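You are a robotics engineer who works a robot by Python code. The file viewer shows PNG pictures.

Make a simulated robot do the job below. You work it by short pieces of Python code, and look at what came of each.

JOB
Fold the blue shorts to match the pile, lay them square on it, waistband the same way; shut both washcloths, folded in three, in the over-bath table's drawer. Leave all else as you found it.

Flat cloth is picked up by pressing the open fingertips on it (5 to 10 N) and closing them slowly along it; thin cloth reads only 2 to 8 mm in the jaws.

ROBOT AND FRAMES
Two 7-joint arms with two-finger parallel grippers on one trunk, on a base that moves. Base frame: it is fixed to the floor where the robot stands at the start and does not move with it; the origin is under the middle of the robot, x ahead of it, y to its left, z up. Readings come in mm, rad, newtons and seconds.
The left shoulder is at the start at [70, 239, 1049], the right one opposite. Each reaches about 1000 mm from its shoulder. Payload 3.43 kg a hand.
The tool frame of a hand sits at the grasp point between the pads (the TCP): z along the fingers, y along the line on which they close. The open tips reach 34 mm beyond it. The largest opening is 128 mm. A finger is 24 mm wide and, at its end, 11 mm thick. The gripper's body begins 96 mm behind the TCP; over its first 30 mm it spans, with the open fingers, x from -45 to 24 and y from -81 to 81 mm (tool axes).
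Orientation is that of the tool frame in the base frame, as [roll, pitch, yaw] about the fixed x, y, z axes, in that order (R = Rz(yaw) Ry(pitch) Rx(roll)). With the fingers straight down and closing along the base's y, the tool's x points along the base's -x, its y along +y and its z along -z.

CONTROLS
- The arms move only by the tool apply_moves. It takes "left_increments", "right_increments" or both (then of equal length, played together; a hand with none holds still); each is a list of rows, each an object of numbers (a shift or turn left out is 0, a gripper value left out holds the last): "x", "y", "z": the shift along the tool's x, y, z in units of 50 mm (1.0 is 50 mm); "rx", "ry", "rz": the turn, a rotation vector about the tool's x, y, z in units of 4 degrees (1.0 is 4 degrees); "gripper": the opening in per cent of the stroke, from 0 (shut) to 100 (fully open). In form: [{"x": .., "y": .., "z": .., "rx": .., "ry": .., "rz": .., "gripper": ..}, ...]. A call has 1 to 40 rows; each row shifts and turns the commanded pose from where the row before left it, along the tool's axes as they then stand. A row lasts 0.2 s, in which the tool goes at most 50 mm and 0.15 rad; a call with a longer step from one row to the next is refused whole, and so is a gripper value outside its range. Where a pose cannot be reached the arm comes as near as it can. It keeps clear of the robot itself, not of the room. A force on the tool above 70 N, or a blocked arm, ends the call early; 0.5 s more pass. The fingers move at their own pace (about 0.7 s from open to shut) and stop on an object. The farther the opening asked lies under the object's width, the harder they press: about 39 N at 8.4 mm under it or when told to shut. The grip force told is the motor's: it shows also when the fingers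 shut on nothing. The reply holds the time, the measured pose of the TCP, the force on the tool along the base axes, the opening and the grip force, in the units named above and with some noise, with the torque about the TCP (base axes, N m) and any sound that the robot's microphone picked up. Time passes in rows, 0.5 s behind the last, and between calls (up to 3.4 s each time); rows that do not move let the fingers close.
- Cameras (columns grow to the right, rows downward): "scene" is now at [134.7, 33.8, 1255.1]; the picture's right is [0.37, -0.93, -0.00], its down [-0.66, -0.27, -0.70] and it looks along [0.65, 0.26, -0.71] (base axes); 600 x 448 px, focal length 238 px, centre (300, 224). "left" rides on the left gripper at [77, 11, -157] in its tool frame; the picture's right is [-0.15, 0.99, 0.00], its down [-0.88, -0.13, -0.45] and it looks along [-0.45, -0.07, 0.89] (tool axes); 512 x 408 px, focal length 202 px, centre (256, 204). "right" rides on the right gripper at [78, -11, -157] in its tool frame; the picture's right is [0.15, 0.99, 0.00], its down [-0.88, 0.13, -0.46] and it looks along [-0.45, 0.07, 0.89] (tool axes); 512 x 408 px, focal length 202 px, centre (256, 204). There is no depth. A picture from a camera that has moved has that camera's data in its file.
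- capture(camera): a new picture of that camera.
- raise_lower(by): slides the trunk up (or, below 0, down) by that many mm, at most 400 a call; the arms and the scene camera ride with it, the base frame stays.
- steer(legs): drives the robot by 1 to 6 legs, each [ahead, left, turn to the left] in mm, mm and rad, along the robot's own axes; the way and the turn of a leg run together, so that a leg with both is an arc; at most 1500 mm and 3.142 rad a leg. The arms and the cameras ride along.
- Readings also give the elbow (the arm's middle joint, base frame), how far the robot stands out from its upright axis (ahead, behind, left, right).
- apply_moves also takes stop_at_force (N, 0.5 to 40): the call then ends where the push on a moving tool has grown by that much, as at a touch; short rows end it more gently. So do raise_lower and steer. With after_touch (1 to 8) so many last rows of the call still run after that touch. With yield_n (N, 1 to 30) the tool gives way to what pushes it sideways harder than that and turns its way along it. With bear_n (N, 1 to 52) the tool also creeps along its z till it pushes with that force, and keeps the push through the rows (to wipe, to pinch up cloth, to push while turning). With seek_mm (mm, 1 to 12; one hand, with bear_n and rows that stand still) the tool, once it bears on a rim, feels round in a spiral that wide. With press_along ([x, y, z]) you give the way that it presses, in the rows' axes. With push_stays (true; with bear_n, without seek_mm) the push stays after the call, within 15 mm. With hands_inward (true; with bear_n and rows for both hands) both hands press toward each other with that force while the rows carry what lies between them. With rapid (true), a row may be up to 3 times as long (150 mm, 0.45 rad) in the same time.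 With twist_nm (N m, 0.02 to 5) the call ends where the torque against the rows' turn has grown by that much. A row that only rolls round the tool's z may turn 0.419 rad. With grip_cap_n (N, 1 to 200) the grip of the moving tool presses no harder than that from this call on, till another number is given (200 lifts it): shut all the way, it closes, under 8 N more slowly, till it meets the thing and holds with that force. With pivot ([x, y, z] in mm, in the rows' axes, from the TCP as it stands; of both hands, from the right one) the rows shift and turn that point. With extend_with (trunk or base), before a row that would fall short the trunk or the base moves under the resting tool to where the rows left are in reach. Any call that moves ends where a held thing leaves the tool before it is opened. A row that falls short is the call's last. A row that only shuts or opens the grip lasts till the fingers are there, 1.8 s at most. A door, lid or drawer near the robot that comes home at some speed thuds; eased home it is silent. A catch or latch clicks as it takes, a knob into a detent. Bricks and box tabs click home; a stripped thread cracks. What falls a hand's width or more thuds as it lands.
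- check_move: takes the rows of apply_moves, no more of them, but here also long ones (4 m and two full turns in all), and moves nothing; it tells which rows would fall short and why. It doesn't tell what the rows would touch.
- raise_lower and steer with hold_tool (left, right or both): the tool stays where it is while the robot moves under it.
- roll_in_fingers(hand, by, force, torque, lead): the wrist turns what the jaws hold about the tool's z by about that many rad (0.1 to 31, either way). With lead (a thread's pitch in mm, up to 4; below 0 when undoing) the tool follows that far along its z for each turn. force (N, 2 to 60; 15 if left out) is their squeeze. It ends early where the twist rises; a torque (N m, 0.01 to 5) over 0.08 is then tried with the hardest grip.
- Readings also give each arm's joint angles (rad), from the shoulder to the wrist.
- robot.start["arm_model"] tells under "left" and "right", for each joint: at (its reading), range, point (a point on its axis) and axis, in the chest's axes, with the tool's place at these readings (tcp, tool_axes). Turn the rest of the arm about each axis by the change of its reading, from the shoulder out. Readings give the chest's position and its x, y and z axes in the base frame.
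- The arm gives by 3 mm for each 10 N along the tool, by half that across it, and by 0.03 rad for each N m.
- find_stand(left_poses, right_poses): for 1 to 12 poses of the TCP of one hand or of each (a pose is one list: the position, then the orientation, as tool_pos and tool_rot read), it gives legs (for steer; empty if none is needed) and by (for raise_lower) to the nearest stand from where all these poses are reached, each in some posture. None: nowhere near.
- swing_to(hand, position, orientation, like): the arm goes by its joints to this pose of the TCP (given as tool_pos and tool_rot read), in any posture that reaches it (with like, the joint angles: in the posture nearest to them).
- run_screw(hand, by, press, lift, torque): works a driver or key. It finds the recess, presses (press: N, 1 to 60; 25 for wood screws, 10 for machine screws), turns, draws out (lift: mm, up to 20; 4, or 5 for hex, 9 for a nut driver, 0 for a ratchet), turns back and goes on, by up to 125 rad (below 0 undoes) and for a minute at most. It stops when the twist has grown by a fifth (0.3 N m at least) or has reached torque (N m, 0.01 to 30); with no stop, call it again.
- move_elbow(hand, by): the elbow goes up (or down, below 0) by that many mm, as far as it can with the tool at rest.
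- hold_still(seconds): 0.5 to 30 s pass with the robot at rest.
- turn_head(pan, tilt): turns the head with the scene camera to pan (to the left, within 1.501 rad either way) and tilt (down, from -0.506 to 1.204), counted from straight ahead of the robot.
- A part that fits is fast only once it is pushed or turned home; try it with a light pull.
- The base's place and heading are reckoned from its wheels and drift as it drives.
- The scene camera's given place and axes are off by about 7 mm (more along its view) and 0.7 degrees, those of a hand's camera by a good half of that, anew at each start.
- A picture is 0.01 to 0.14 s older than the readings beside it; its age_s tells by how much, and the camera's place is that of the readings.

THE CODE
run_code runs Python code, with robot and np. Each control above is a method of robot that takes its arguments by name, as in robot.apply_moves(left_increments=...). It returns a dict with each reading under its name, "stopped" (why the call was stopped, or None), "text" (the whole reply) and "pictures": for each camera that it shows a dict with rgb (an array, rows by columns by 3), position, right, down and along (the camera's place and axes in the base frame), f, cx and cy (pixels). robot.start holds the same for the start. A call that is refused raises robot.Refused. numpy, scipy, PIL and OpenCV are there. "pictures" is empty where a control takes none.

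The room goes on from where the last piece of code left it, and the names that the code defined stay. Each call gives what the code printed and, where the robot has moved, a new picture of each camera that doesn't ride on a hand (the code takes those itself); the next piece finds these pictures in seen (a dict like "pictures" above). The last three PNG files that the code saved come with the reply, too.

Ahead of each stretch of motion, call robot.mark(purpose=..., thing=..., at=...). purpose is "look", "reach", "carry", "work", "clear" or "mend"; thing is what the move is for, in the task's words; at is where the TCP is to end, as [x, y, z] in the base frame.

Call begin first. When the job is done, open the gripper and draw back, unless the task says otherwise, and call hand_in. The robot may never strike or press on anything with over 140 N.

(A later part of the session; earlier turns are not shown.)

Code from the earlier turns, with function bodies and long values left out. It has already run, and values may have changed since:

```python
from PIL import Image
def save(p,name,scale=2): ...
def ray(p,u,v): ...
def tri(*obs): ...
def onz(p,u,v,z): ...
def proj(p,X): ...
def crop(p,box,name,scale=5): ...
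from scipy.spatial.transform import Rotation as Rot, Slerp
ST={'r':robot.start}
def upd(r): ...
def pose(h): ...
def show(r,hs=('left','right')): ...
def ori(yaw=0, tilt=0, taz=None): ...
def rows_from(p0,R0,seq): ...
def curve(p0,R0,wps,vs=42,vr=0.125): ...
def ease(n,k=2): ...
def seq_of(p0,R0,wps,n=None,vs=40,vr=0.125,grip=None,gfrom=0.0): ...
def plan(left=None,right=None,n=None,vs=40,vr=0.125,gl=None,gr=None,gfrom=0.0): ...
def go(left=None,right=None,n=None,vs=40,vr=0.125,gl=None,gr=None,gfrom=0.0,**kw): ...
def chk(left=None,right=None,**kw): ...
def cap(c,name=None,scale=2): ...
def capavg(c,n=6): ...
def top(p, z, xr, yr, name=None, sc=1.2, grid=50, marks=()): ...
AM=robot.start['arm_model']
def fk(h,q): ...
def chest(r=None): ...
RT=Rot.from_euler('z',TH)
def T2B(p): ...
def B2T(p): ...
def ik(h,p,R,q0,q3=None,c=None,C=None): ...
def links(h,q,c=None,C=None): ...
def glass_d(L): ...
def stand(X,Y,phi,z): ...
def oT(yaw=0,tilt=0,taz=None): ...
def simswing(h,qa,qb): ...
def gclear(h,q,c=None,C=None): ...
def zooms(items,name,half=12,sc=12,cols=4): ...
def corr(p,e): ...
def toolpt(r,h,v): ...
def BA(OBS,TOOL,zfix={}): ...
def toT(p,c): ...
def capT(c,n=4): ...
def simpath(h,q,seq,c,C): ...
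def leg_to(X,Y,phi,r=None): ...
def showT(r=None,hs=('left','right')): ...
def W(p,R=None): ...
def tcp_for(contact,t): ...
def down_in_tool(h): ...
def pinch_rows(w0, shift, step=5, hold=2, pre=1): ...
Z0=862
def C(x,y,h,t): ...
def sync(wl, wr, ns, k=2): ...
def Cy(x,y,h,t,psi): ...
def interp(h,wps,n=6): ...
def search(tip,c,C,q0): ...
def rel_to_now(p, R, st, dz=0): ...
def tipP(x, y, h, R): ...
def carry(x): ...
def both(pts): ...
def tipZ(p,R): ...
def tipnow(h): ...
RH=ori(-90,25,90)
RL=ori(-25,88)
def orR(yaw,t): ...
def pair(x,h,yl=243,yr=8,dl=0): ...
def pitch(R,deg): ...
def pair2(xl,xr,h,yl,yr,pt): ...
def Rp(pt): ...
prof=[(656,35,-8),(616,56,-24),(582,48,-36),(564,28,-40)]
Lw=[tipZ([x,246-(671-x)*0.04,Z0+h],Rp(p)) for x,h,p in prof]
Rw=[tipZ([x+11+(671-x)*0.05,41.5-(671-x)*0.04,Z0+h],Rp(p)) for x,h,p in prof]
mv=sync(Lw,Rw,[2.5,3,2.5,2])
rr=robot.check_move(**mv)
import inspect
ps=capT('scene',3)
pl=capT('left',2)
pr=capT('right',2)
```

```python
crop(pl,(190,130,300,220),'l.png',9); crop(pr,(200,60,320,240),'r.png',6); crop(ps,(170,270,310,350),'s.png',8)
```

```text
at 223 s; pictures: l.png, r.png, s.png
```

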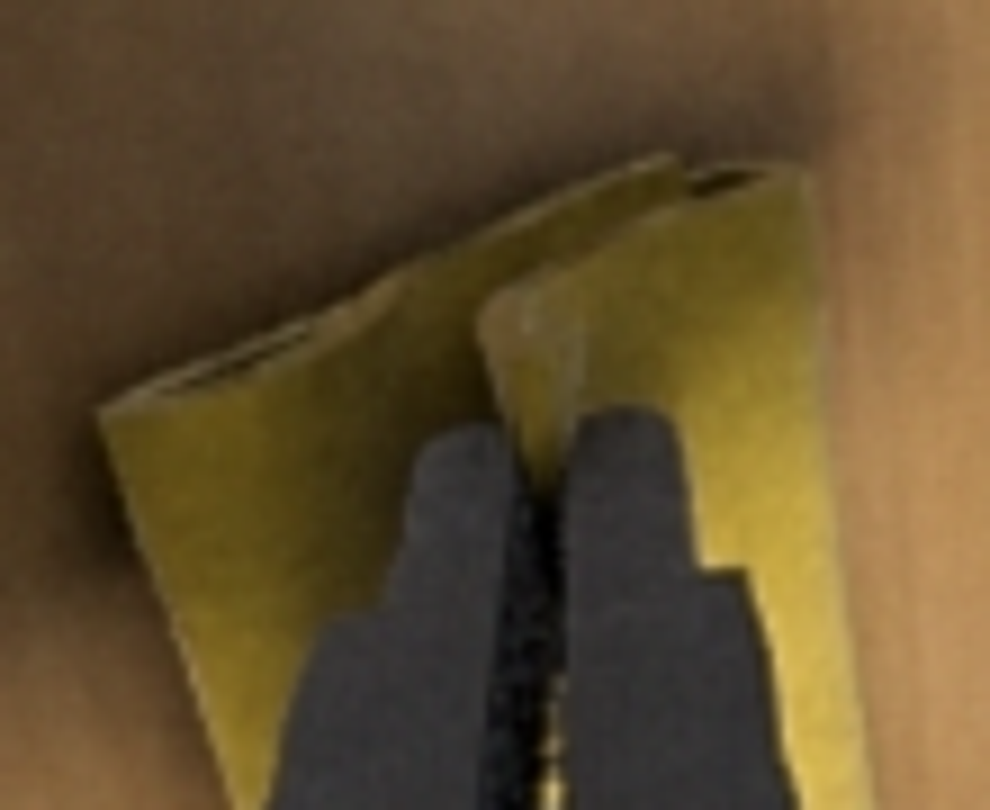

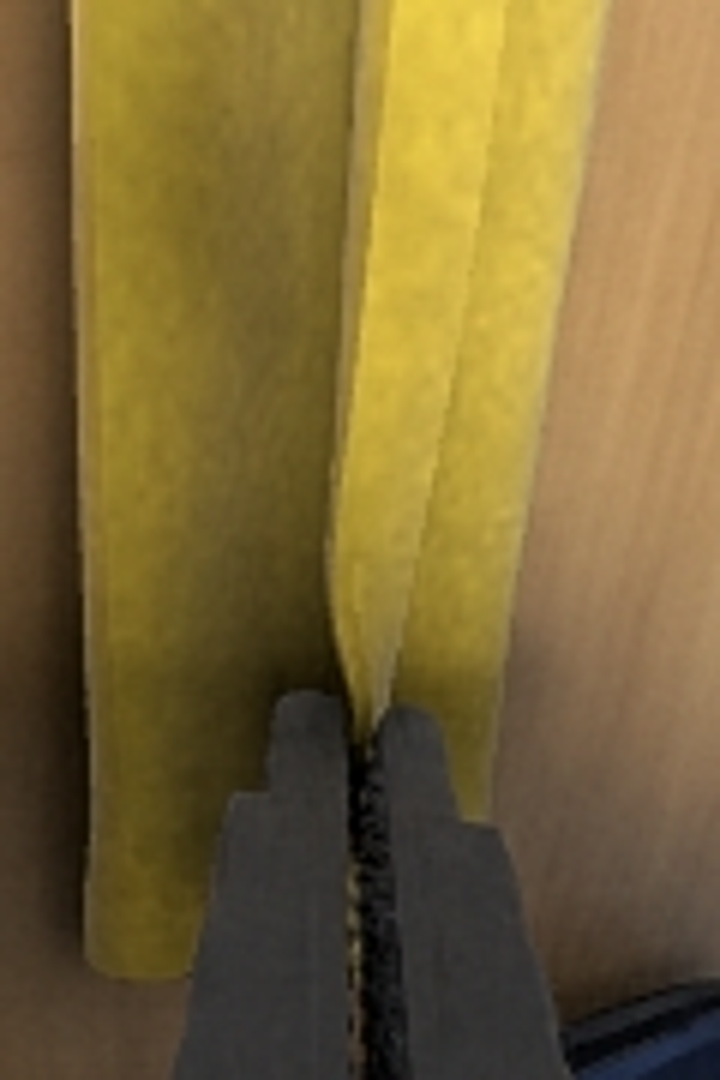

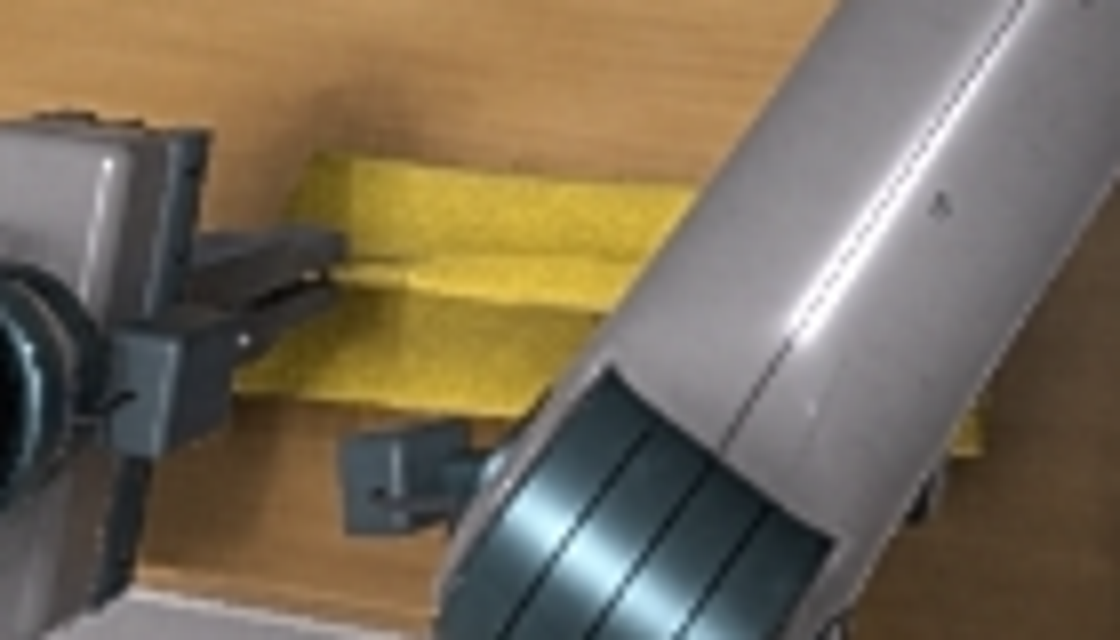

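```python
tl=tipnow('left'); tr=tipnow('right'); print(tl,tr)
R=Rp(-40)
Lw=[tipP(tl[0]-8,tl[1],27,R),tipP(tl[0]-36,tl[1],24,R)]
Rw=[tipP(tr[0]-8,tr[1],27,R),tipP(tr[0]-36,tr[1],24,R)]
kw=sync(Lw,Rw,[3,4])
n=len(kw['left_increments']); print(n)
for h in ('left','right'):
    for i,row in enumerate(kw[h+'_increments']):
        row['gripper']=float(min(22,10+6*i)/1.28)
print(robot.check_move(**kw)['text'][:400])
robot.mark(purpose='work',thing='yellow washcloth: lay the second flap flat',at=[float(v) for v in Lw[-1][0]])
r=upd(robot.apply_moves(**kw)); showT()
ps=capT('scene',3); pl=capT('left',2); pr=capT('right',2)
crop(pl,(170,110,330,240),'l.png',6); crop(pr,(180,40,340,240),'r.png',5); crop(ps,(170,270,310,350),'s.png',8)
```

```text
[562.3 242.3 886.8] [578.5  37.4 886.9]
9
every row is in reach
t 229.9 stopped None
left [505.1 242.4 912. ] z [ 0.65 -0.   -0.76] y [0.76 0.   0.65] F [ 2.8  1.2 -0.6] w 22.1 g 0.1 elb [ 210.  544. 1145.] q [ 0.88  1.06 -1.58  2.49  0.19 -1.27 -0.22]
right [520.9  37.3 912.1] z [ 0.64 -0.   -0.77] y [ 0.77 -0.    0.64] F [-0.3 -0.2  0.3] w 22.1 g 0.1 elb [ 626. -120. 1248.] q [ 1.5  -0.14 -2.18  2.18 -2.29  1.78  1.16]
base [119.8 -96.7] 14.8 chest z 1297.3 head [-0.099, 0.723] glass 276
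at 230 s; pictures: scene, l.png, r.png, s.png
```

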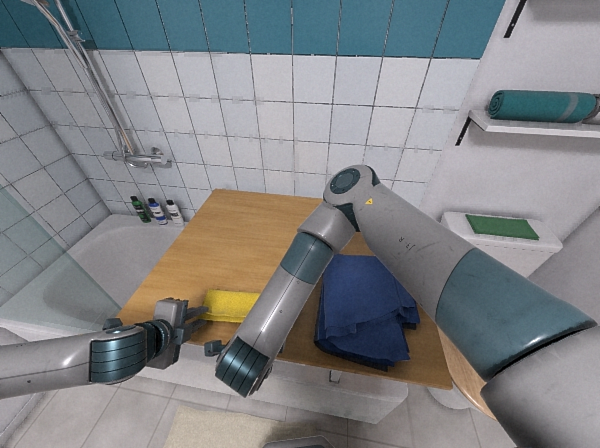

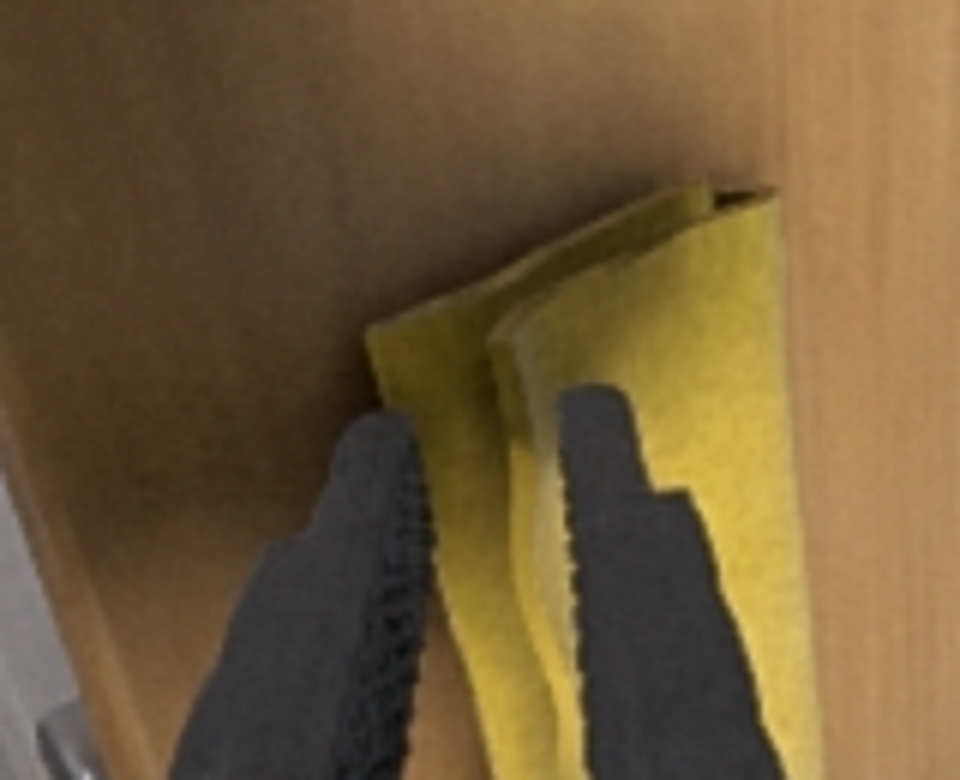

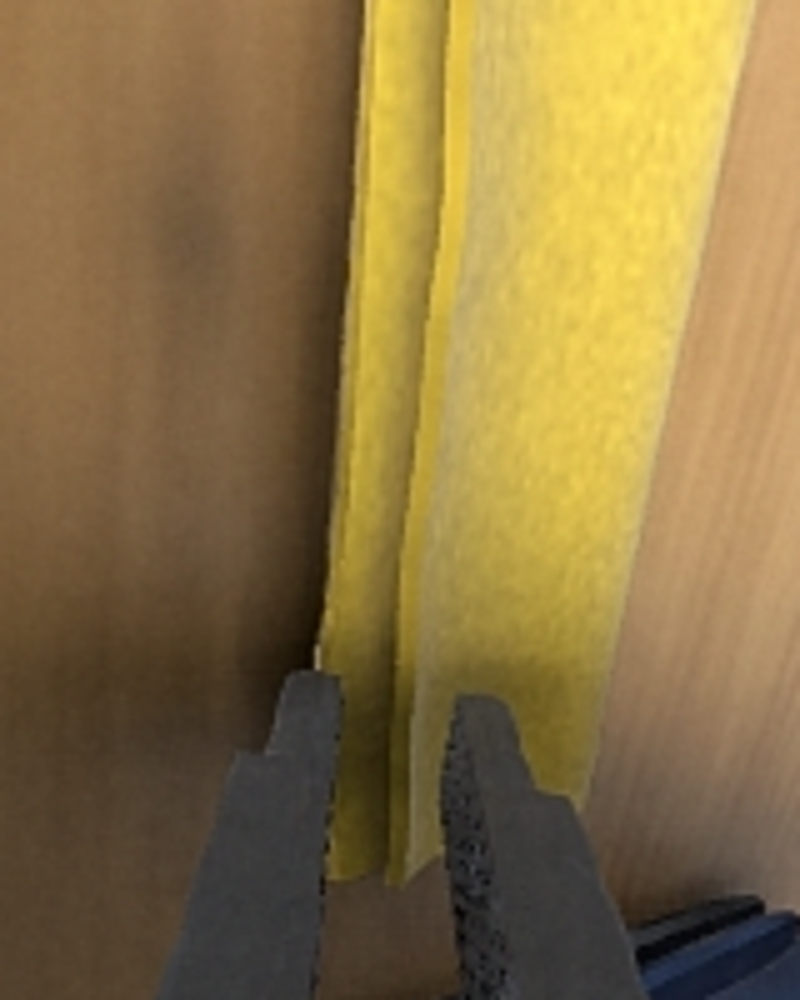

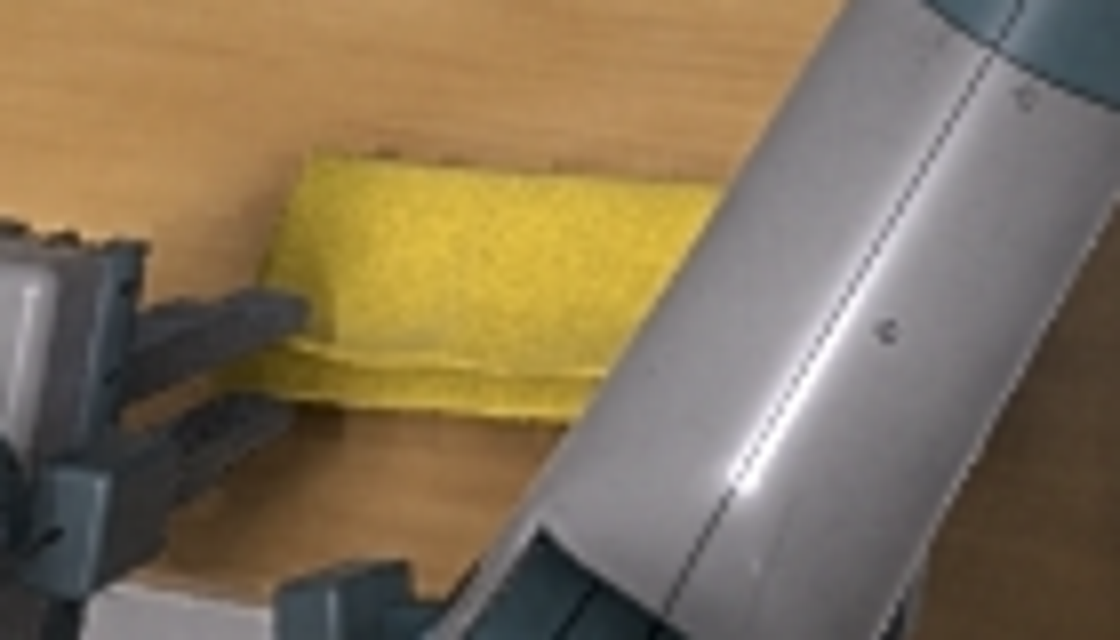

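```python
print('RL',(RT.inv()*RL).as_matrix().round(2) if isinstance(RL,Rot) else RL); print('RH',RH.as_matrix().round(2) if isinstance(RH,Rot) else RH); print('RL raw',RL.as_matrix().round(2))
def sim(h,wps,n=8,q=None):
    c,C=chest(); q=np.array(ST['r'][h+'_joint angles']) if q is None else q
    out=simpath(h,q,interp(h,wps,n),c,C); rg=np.array(AM[h]['range'])
    for i,(q,e) in enumerate(out):
        if i%n==n-1 or i%n==n//2-1:
            L=links(h,q,c,C); m=np.minimum(q-rg[:,0],rg[:,1]-q)
            print(i,q.round(2),'e',round(e,1),'margin',m.min().round(2),m.argmin(),'elb',B2T(L[1]).round(),'wr',B2T(L[2]).round(),'glass',glass_d(L) if h=='left' else '')
    return out[-1][0]
RP=ori(-114,0)
Rw=[tipZ([535,30,960],Rp(-32)),tipZ([680,-110,1050],pitch(ori(-100,0),-12)),tipZ([900,-290,990],RP)]
sim('right',Rw)
for az in (-20,-40):
    Lw=[tipZ([520,242,960],Rp(-40)),tipZ([560,190,1040],ori(az,88))]
    print(az); sim('left',Lw)
```

```text
RL [[-0.03  0.52  0.85]
 [ 0.02  0.86 -0.52]
 [-1.   -0.   -0.03]]
RH [[-0.    1.    0.  ]
 [ 0.91  0.    0.42]
 [ 0.42  0.   -0.91]]
RL raw [[-0.03  0.42  0.91]
 [ 0.01  0.91 -0.42]
 [-1.   -0.   -0.03]]
3 [ 1.56 -0.09 -2.08  2.24 -2.19  1.74  1.11] e 0.2 margin 0.26 5 elb [ 637. -138. 1279.] wr [ 380.   34. 1142.] glass 
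7 [ 1.63 -0.04 -1.98  2.28 -2.08  1.71  1.06] e 0.2 margin 0.23 3 elb [ 646. -158. 1310.] wr [ 392.   30. 1189.] glass 
11 [ 1.74  0.34 -1.89  2.3  -1.93  1.51  0.78] e 0.0 margin 0.21 3 elb [ 670. -316. 1356.] wr [ 506.  -38. 1255.] glass 
15 [ 1.82  0.63 -1.83  2.15 -1.67  1.41  0.38] e 0.0 margin 0.36 3 elb [ 646. -441. 1378.] wr [ 624. -110. 1314.] glass 
19 [ 1.75  0.79 -1.86  1.81 -1.59  1.36 -0.01] e 0.1 margin 0.65 5 elb [ 626. -502. 1348.] wr [ 762. -198. 1288.] glass 
23 [ 1.66  0.76 -1.85  1.27 -1.44  1.38 -0.41] e 0.1 margin 0.63 5 elb [ 634. -490. 1319.] wr [ 900. -290. 1260.] glass 
-20
3 [ 0.95  1.08 -1.55  2.56  0.29 -1.32 -0.23] e 0.2 margin -0.04 3 elb [ 214.  550. 1162.] wr [ 349.  242. 1129.] glass 274
7 [ 1.02  1.09 -1.51  2.62  0.4  -1.38 -0.24] e 0.2 margin -0.11 3 elb [ 219.  555. 1180.] wr [ 346.  242. 1167.] glass 271
11 [ 0.71  1.28 -1.31  2.54  0.06 -0.7   0.46] e 0.0 margin -0.03 3 elb [ 123.  568. 1186.] wr [ 322.  301. 1128.] glass 282
15 [ 0.06  1.08 -0.77  2.44 -0.78 -0.49  1.52] e 0.0 margin 0.07 3 elb [  64.  517. 1077.] wr [ 306.  282. 1050.] glass 300
-40
3 [ 0.95  1.08 -1.55  2.56  0.29 -1.32 -0.23] e 0.2 margin -0.04 3 elb [ 214.  550. 1162.] wr [ 349.  242. 1129.] glass 274
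7 [ 1.02  1.09 -1.51  2.62  0.4  -1.38 -0.24] e 0.2 margin -0.11 3 elb [ 219.  555. 1180.] wr [ 346.  242. 1167.] glass 271
11 [ 0.87  1.33 -1.38  2.45  0.51 -0.47  0.09] e 0.3 margin 0.07 3 elb [ 121.  575. 1216.] wr [ 350.  338. 1140.] glass 250
15 [ 0.12  1.17 -0.69  2.25  0.34  0.12  0.57] e 0.0 margin 0.27 3 elb [  71.  538. 1115.] wr [ 353.  363. 1049.] glass 232
at 230 s; pictures: none, as the robot has not moved
```

```python
Lw=[tipZ([535,242,935],Rp(-30)),tipZ([570,215,1010],Rot.from_rotvec((ori(-35,88)*Rp(-30).inv()).as_rotvec()*0.45)*Rp(-30)),tipZ([590,165,1040],ori(-35,88))]
sim('left',Lw)
Rw=[tipZ([545,35,940],Rp(-32)),tipZ([680,-100,1040],pitch(ori(-100,0),-14)),tipZ([915,-300,985],RP)]
kw=sync(Lw,Rw,[3,7,8]); print(len(kw['left_increments']))
for h in ('left','right'):
    for i,row in enumerate(kw[h+'_increments']):
        if i>=5: row['gripper']=(36 if h=='left' else 44)/1.28
try: print(robot.check_move(**kw)['text'][:600])
except Exception as e: print(e)
print([max(np.linalg.norm([r_[k] for k in ('rx','ry','rz')])*4/57.3 for r_ in kw[h+'_increments']) for h in ('left','right')],[max(np.linalg.norm([r_[k] for k in 'xyz'])*50 for r_ in kw[h+'_increments']) for h in ('left','right')])
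```

```text
3 [ 0.99  1.04 -1.55  2.5   0.43 -1.33 -0.27] e 0.0 margin 0.01 3 elb [ 232.  546. 1165.] wr [ 376.  242. 1131.] glass 255
7 [ 1.1   1.02 -1.51  2.49  0.66 -1.39 -0.31] e 0.3 margin 0.02 3 elb [ 253.  546. 1185.] wr [ 400.  242. 1169.] glass 234
11 [ 1.07  1.16 -1.4   2.46  0.77 -1.02 -0.23] e 0.1 margin 0.06 3 elb [ 199.  565. 1205.] wr [ 398.  293. 1183.] glass 238
15 [ 1.    1.25 -1.33  2.41  0.84 -0.66 -0.12] e 0.0 margin 0.11 3 elb [ 160.  573. 1214.] wr [ 394.  332. 1178.] glass 226
19 [ 0.64  1.24 -1.12  2.35  0.51 -0.29  0.3 ] e 0.0 margin 0.16 3 elb [ 130.  564. 1172.] wr [ 379.  342. 1118.] glass 232
23 [ 0.12  1.01 -0.64  2.28  0.29 -0.09  0.55] e 0.0 margin 0.23 3 elb [  87.  507. 1057.] wr [ 369.  320. 1049.] glass 255
20
every row is in reach
[np.float64(0.10948631325633001), np.float64(0.051287190781728526)] [np.float64(18.48569712642723), np.float64(45.08538184933117)]
at 230 s; pictures: scene
```

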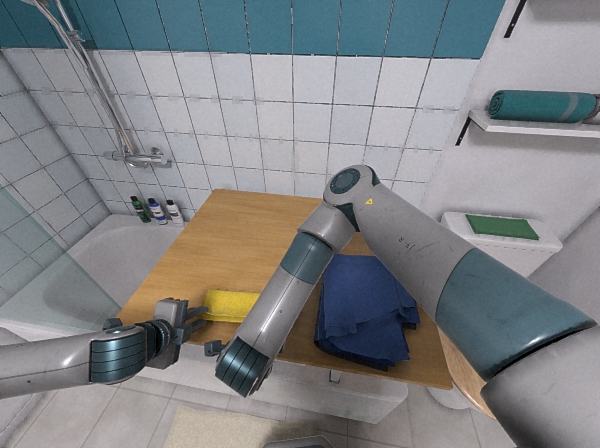

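```python
robot.mark(purpose='reach',thing='pink washcloth (corner)',at=[float(v) for v in Rw[-1][0]])
r=upd(robot.apply_moves(**kw)); showT()
ps=capT('scene',3); pl=capT('left',2); pr=capT('right',3)
save(pr,'r.png',2); top(ps,870,(440,760),(-60,360),'t.png',sc=2.2); save(ps,'s.png',2)
```

```text
t 234.6 stopped None
left [ 562.2  183.8 1041.1] z [ 0.82 -0.58 -0.04] y [ 0.58  0.82 -0.  ] F [7.2 2.6 1.2] w 36.2 g 0.0 elb [  84.  505. 1058.] q [ 0.11  1.01 -0.62  2.29  0.36 -0.1   0.48]
right [ 914.3 -300.7 1020.7] z [ 0.01 -0.   -1.  ] y [ 0.91 -0.41  0.01] F [-0.4  0.4  0.1] w 44.2 g 0.2 elb [ 634. -491. 1315.] q [ 1.64  0.76 -1.83  1.22 -1.45  1.39 -0.45]
base [119.7 -96.7] 14.8 chest z 1298.3 head [-0.099, 0.723] glass 258
at 235 s; pictures: scene, r.png, t.png, s.png
```

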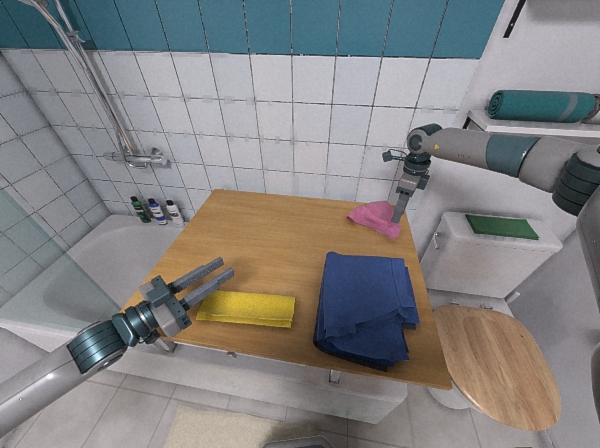

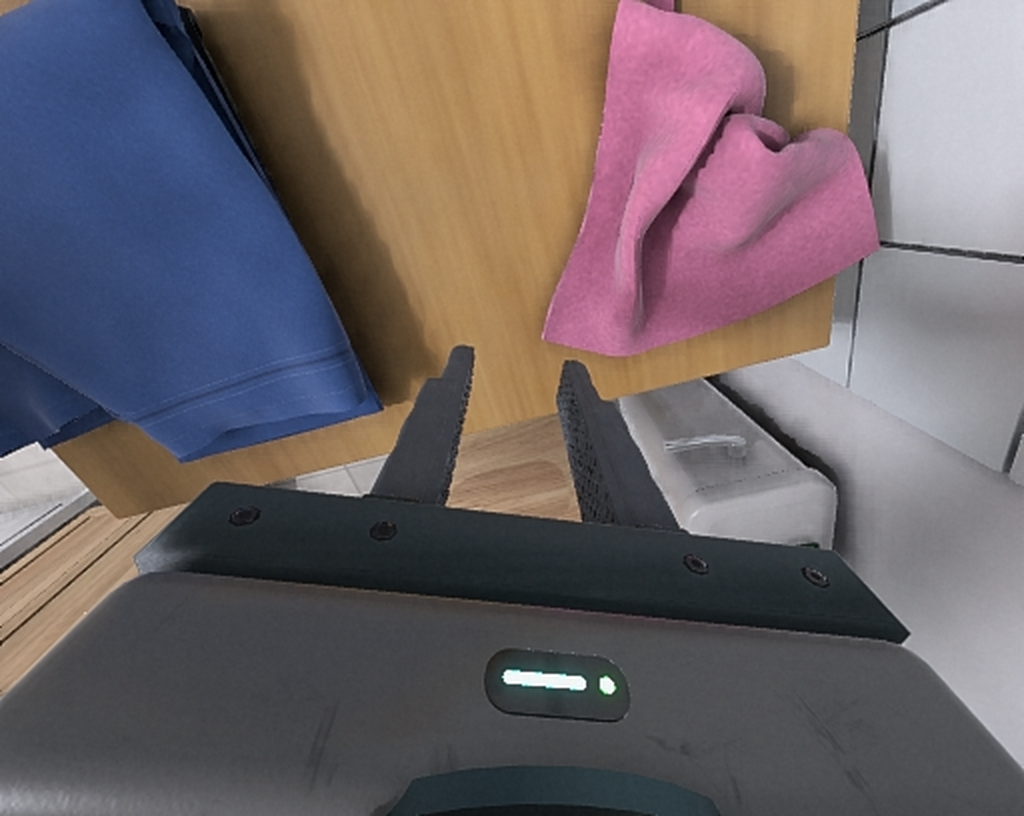

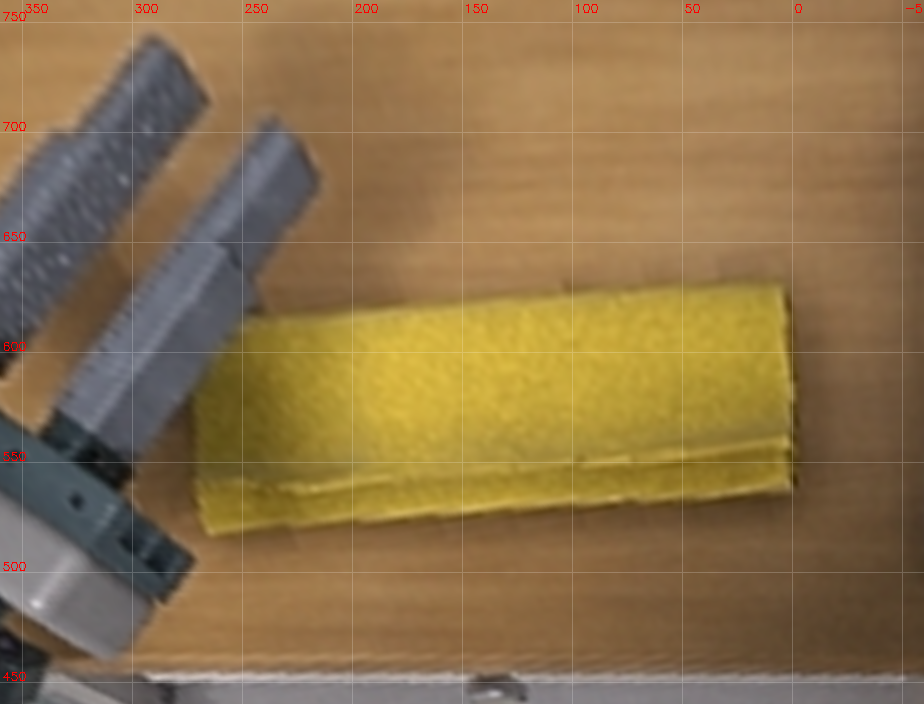

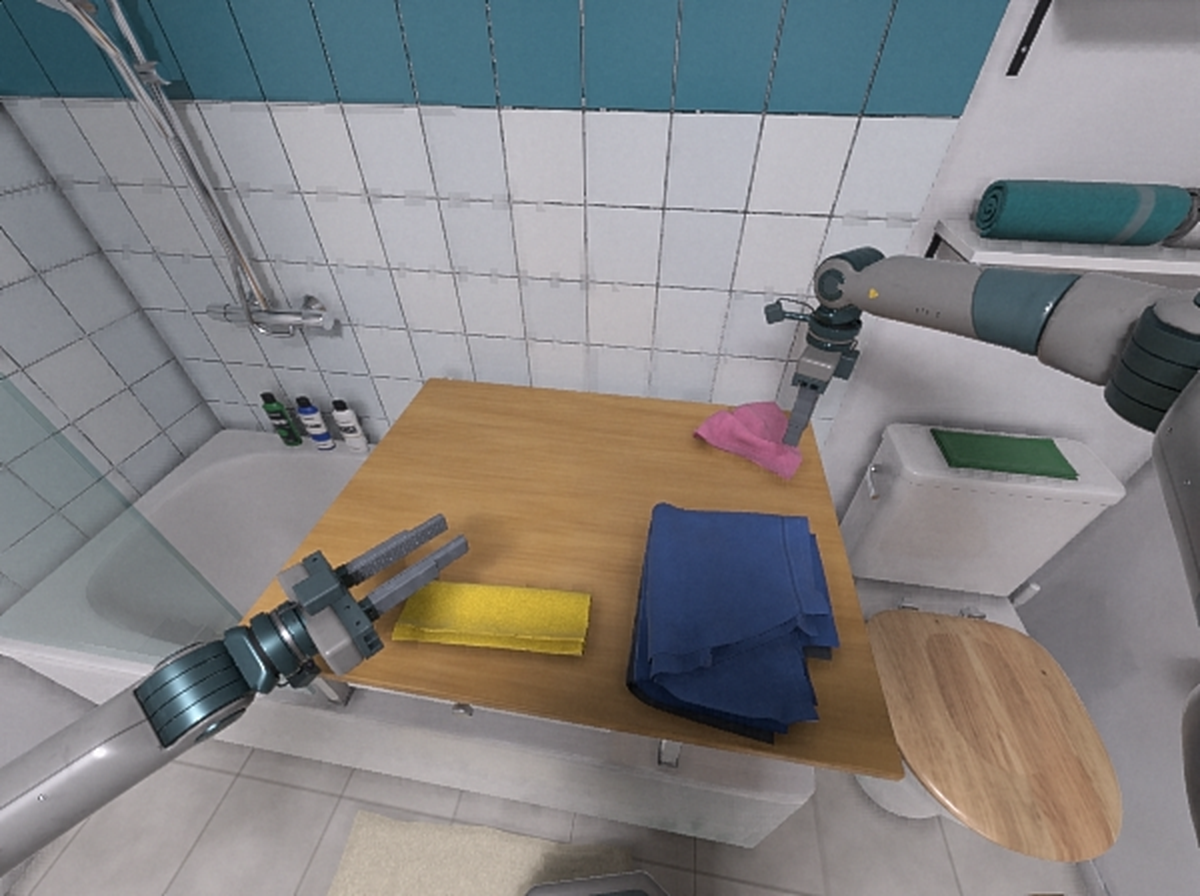

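```python
Image.fromarray(pl['rgb'][::-1,::-1]).resize((1024,816),Image.LANCZOS).save('l.png')
top(pr,864,(880,1180),(-400,-100),'t.png',sc=3)
crop(ps,(185,280,305,340),'s.png',9)
```

```text
at 235 s; pictures: l.png, t.png, s.png
```

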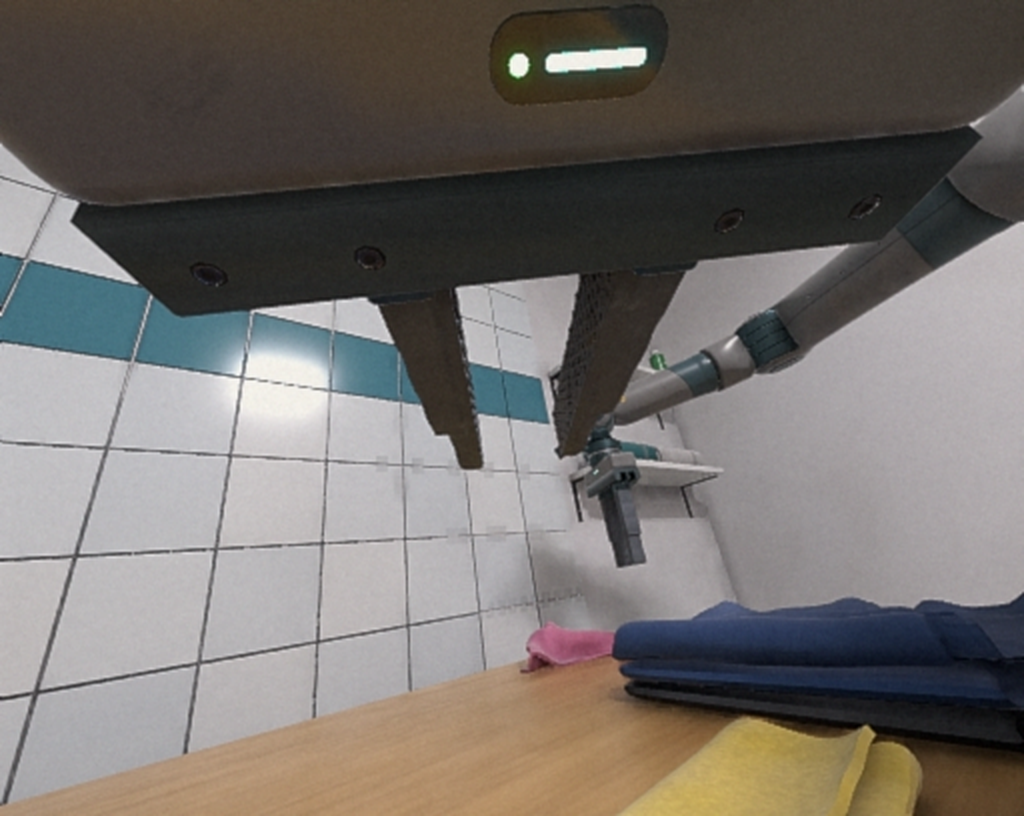

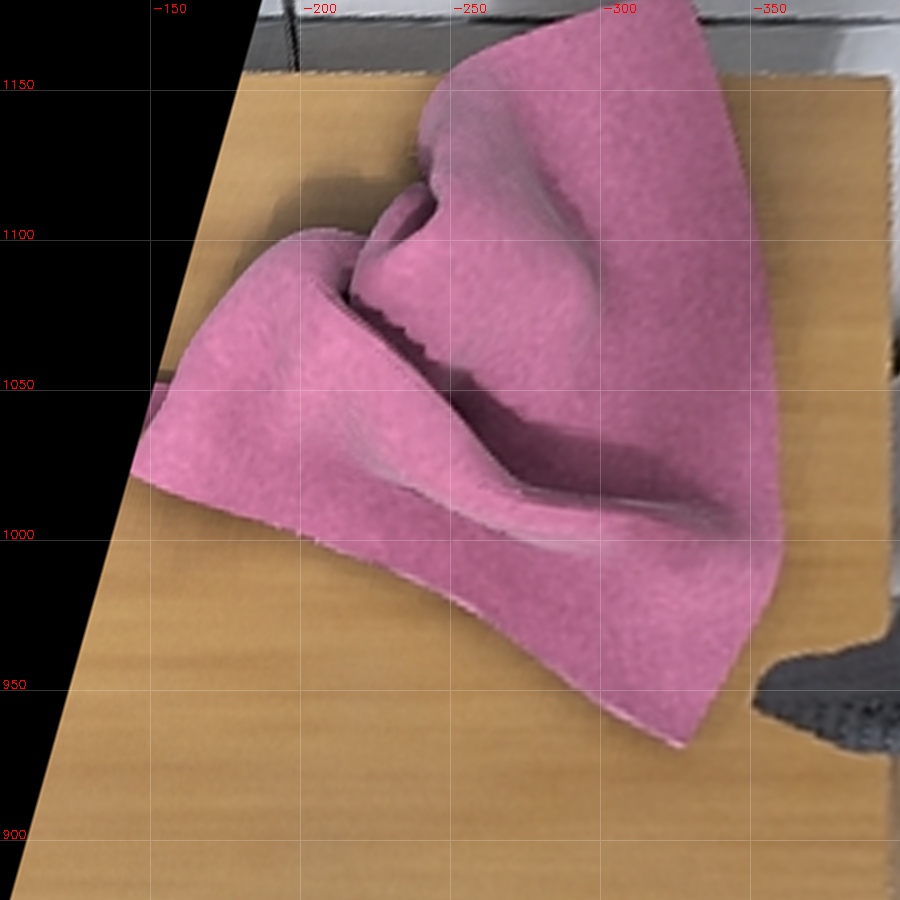

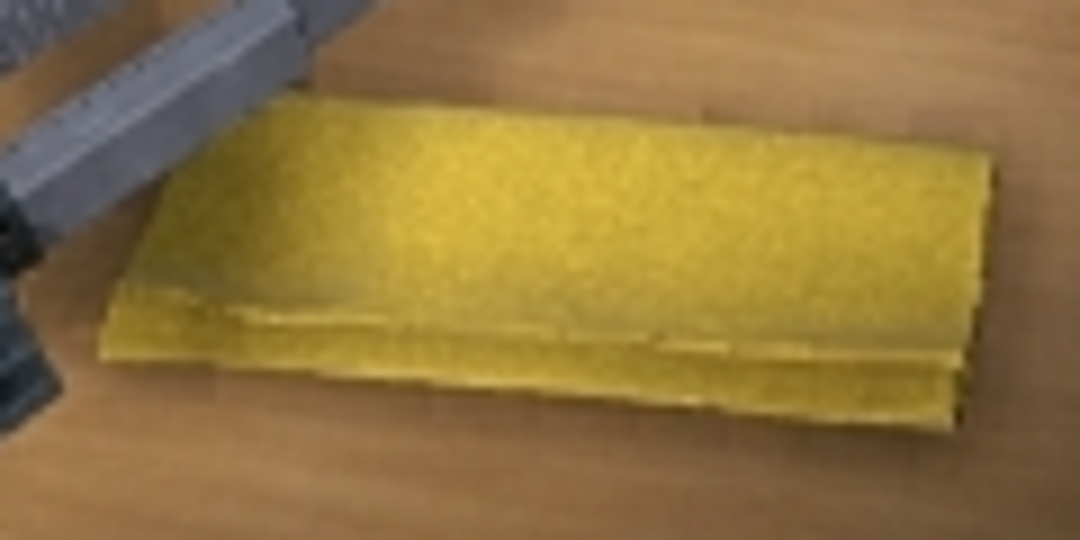

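```python
pl=capT('left',6)
im=pl['rgb'][::-1,::-1]
Image.fromarray(im[335:408,330:480]).resize((1500,730),Image.LANCZOS).save('l.png')
print(pl['position'],pl['along'])
```

```text
[438.57343559 286.70444315 972.45314303] [ 0.70641859 -0.5732002   0.41529988]
at 235 s; pictures: l.png
```

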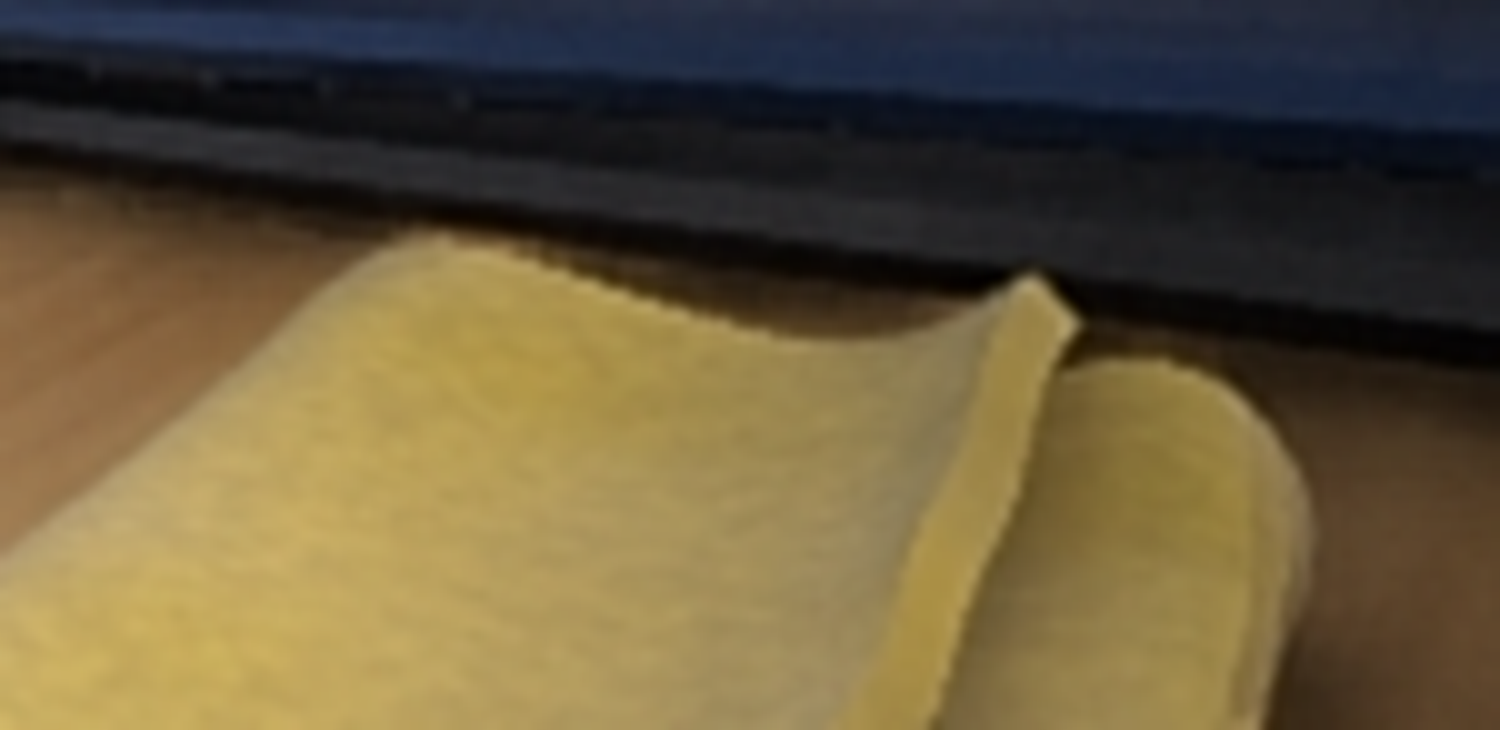

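```python
RP=ori(-118,3,-28)
Pc=np.array([932.,-327.]); e1=np.array([0.469,0.883]); nn=np.array([0.883,-0.469])
cc=Pc+16*e1+15*nn
w=[tipP(cc[0]-4,cc[1]+2,60,RP),tipP(cc[0],cc[1],14,RP)]
robot.mark(purpose='reach',thing='pink washcloth (corner)',at=[float(v) for v in w[-1][0]])
r=go(right=w,vs=30,gr=40/1.28); showT(hs=('right',))
pr=capT('right',3); crop(pr,(190,110,340,240),'r.png',7)
top(pr,864,(900,1030),(-380,-260),'t.png',sc=6,grid=10,marks=[cc,cc-20*nn+12*e1,cc-20*nn-12*e1,cc+20*nn+12*e1,cc+20*nn-12*e1])
```

```text
t 236.8 stopped None
right [ 951.3 -319.5  909.9] z [ 0.04 -0.02 -1.  ] y [ 0.88 -0.47  0.05] F [-0.6  0.3  0.5] w 40.1 g 0.0 elb [ 647. -454. 1254.] q [ 1.47  0.66 -1.86  0.97 -1.48  1.21 -0.52]
base [119.8 -96.7] 14.8 chest z 1298.0 head [-0.099, 0.723] glass 258
at 237 s; pictures: scene, r.png, t.png
```

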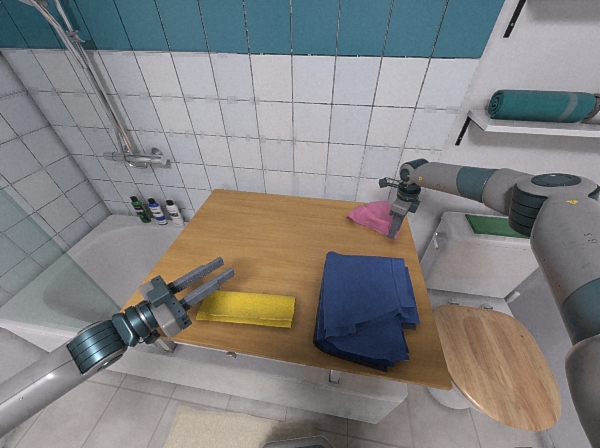

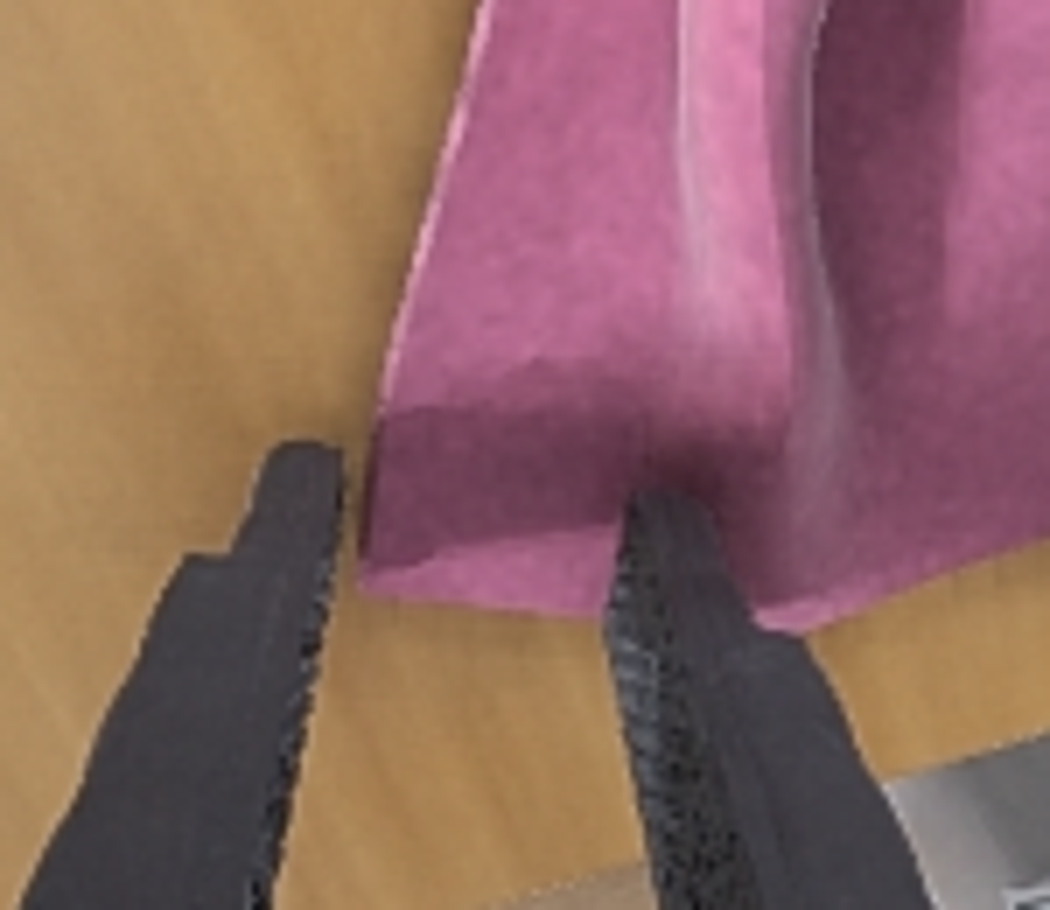

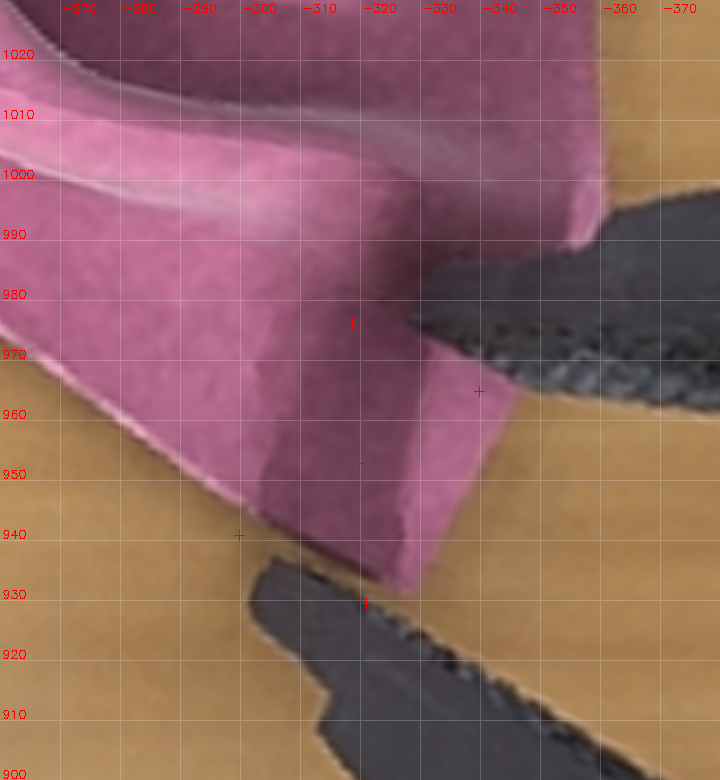

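```python
robot.mark(purpose='work',thing='pink washcloth: pinch up the corner',at=[float(v) for v in tipP(cc[0]+15,cc[1]-8,2,RP)[0]])
r=upd(robot.apply_moves(right_increments=[{} for _ in range(7)],bear_n=7,press_along=down_in_tool('right'),push_stays=True)); showT(hs=('right',)); print(tipnow('right'))
if B2T(r['right_wrist_force'])[2]>4:
    r=upd(robot.apply_moves(right_increments=pinch_rows(40,17,hold=3),bear_n=7,press_along=down_in_tool('right'))); showT(hs=('right',)); print(tipnow('right'))
pr=capT('right',3); crop(pr,(190,110,340,240),'r.png',7)
```

```text
t 238.5 stopped None
right [ 951.5 -319.   896. ] z [ 0.05 -0.02 -1.  ] y [ 0.88 -0.47  0.05] F [-0.1 -1.3  5.3] w 40.3 g 0.5 elb [ 647. -450. 1245.] q [ 1.45  0.65 -1.86  0.94 -1.48  1.19 -0.52]
base [119.8 -96.7] 14.8 chest z 1298.1 head [-0.099, 0.723] glass 258
[ 953.2 -319.8  862.1]
t 240.9 stopped None
right [ 965.6 -325.2  897.6] z [ 0.05 -0.03 -1.  ] y [ 0.88 -0.47  0.05] F [-2.7  1.4  7.6] w 6.2 g 24.3 elb [ 652. -435. 1240.] q [ 1.44  0.62 -1.84  0.84 -1.46  1.2  -0.6 ]
base [119.8 -96.7] 14.8 chest z 1298.0 head [-0.099, 0.723] glass 258
[ 967.2 -326.   863.6]
at 241 s; pictures: scene, r.png
```

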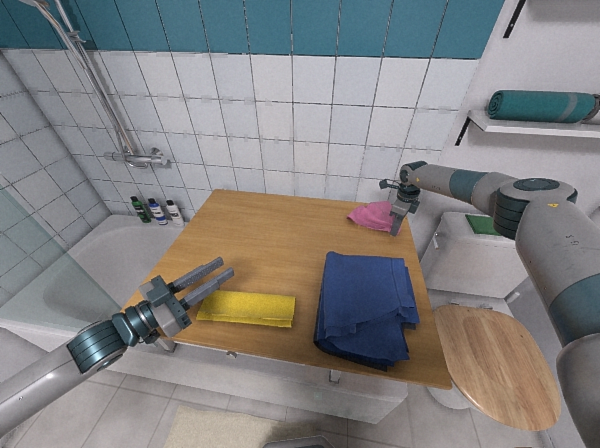

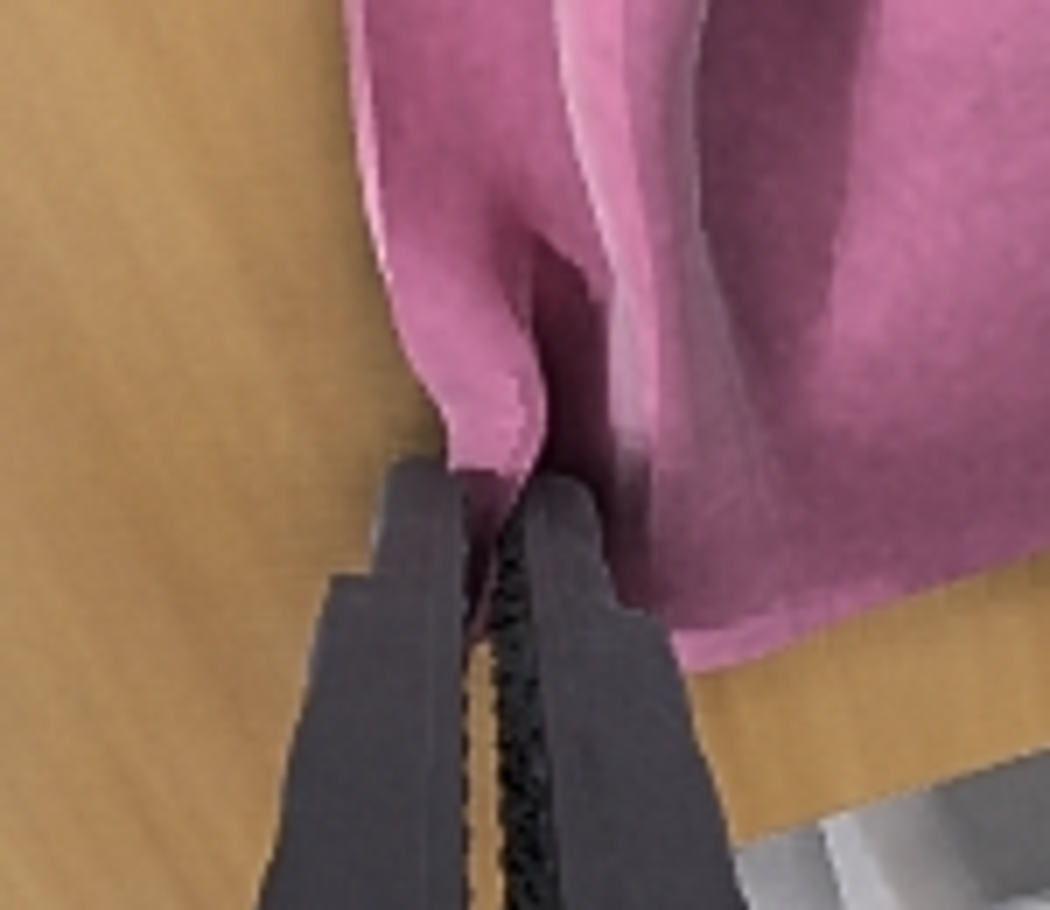

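```python
RHt=ori(-90,25,90)
w=[tipP(967,-322,45,RP),tipZ([965,-250,1080],ori(-108,8,60)),tipZ([905,-70,1250],ori(-96,20,90)),tipZ([735,15,1268],RHt)]
sim('right',w,n=4)
kw=plan(right=w,vs=34,gr=0); print(len(kw['right_increments'])); t=robot.check_move(**kw)['text']; print(t)
if 'every row' in t:
    robot.mark(purpose='carry',thing='pink washcloth: lift it to hang',at=[float(v) for v in w[-1][0]])
    r=upd(robot.apply_moves(**kw)); showT()
    ps=capT('scene',1); pl=capT('left',1); pr=capT('right',1)
    save(ps,'s.png',2); Image.fromarray(pl['rgb'][::-1,::-1]).resize((1024,816),Image.LANCZOS).save('l.png'); save(pr,'r.png',2)
```

```text
1 [ 1.47  0.62 -1.84  0.85 -1.46  1.24 -0.59] e 0.1 margin 0.72 2 elb [ 652. -435. 1251.] wr [ 954. -317. 1155.] glass 
3 [ 1.5   0.63 -1.84  0.88 -1.46  1.26 -0.58] e 0.1 margin 0.72 2 elb [ 652. -440. 1264.] wr [ 954. -315. 1177.] glass 
5 [ 1.62  0.66 -1.8   0.98 -1.42  1.35 -0.61] e 0.0 margin 0.66 5 elb [ 650. -450. 1307.] wr [ 950. -299. 1263.] glass 
7 [ 1.72  0.64 -1.75  1.   -1.36  1.43 -0.66] e 0.0 margin 0.57 5 elb [ 650. -445. 1346.] wr [ 946. -282. 1347.] glass 
9 [ 1.8   0.58 -1.67  1.04 -1.26  1.5  -0.64] e 0.0 margin 0.5 5 elb [ 652. -418. 1382.] wr [ 924. -223. 1427.] glass 
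11 [ 1.87  0.46 -1.59  0.97 -1.16  1.56 -0.65] e 0.0 margin 0.44 5 elb [ 653. -370. 1417.] wr [ 905. -162. 1504.] glass 
13 [ 1.9   0.54 -1.57  1.36 -1.15  1.45 -0.41] e 0.0 margin 0.56 5 elb [ 644. -407. 1424.] wr [ 820. -131. 1508.] glass 
15 [ 1.94  0.56 -1.54  1.63 -1.16  1.34 -0.21] e 0.0 margin 0.66 5 elb [ 638. -414. 1435.] wr [ 735.  -99. 1513.] glass 
22
every row is in reach
t 246.4 stopped None
left [ 561.9  184.4 1041.4] z [ 0.82 -0.58 -0.04] y [ 0.58  0.82 -0.  ] F [6.8 2.  0.8] w 36.2 g 0.0 elb [  84.  506. 1058.] q [ 0.11  1.01 -0.62  2.29  0.36 -0.1   0.48]
right [ 737.    -1.4 1296.8] z [-0.    0.43 -0.9 ] y [ 1.   -0.01 -0.01] F [ 0.6 -0.3  1. ] w 4.3 g 38.7 elb [ 638. -418. 1433.] q [ 1.93  0.57 -1.52  1.65 -1.16  1.35 -0.19]
base [119.8 -96.7] 14.8 chest z 1298.6 head [-0.099, 0.723] glass 257
at 247 s; pictures: scene, s.png, l.png, r.png
```

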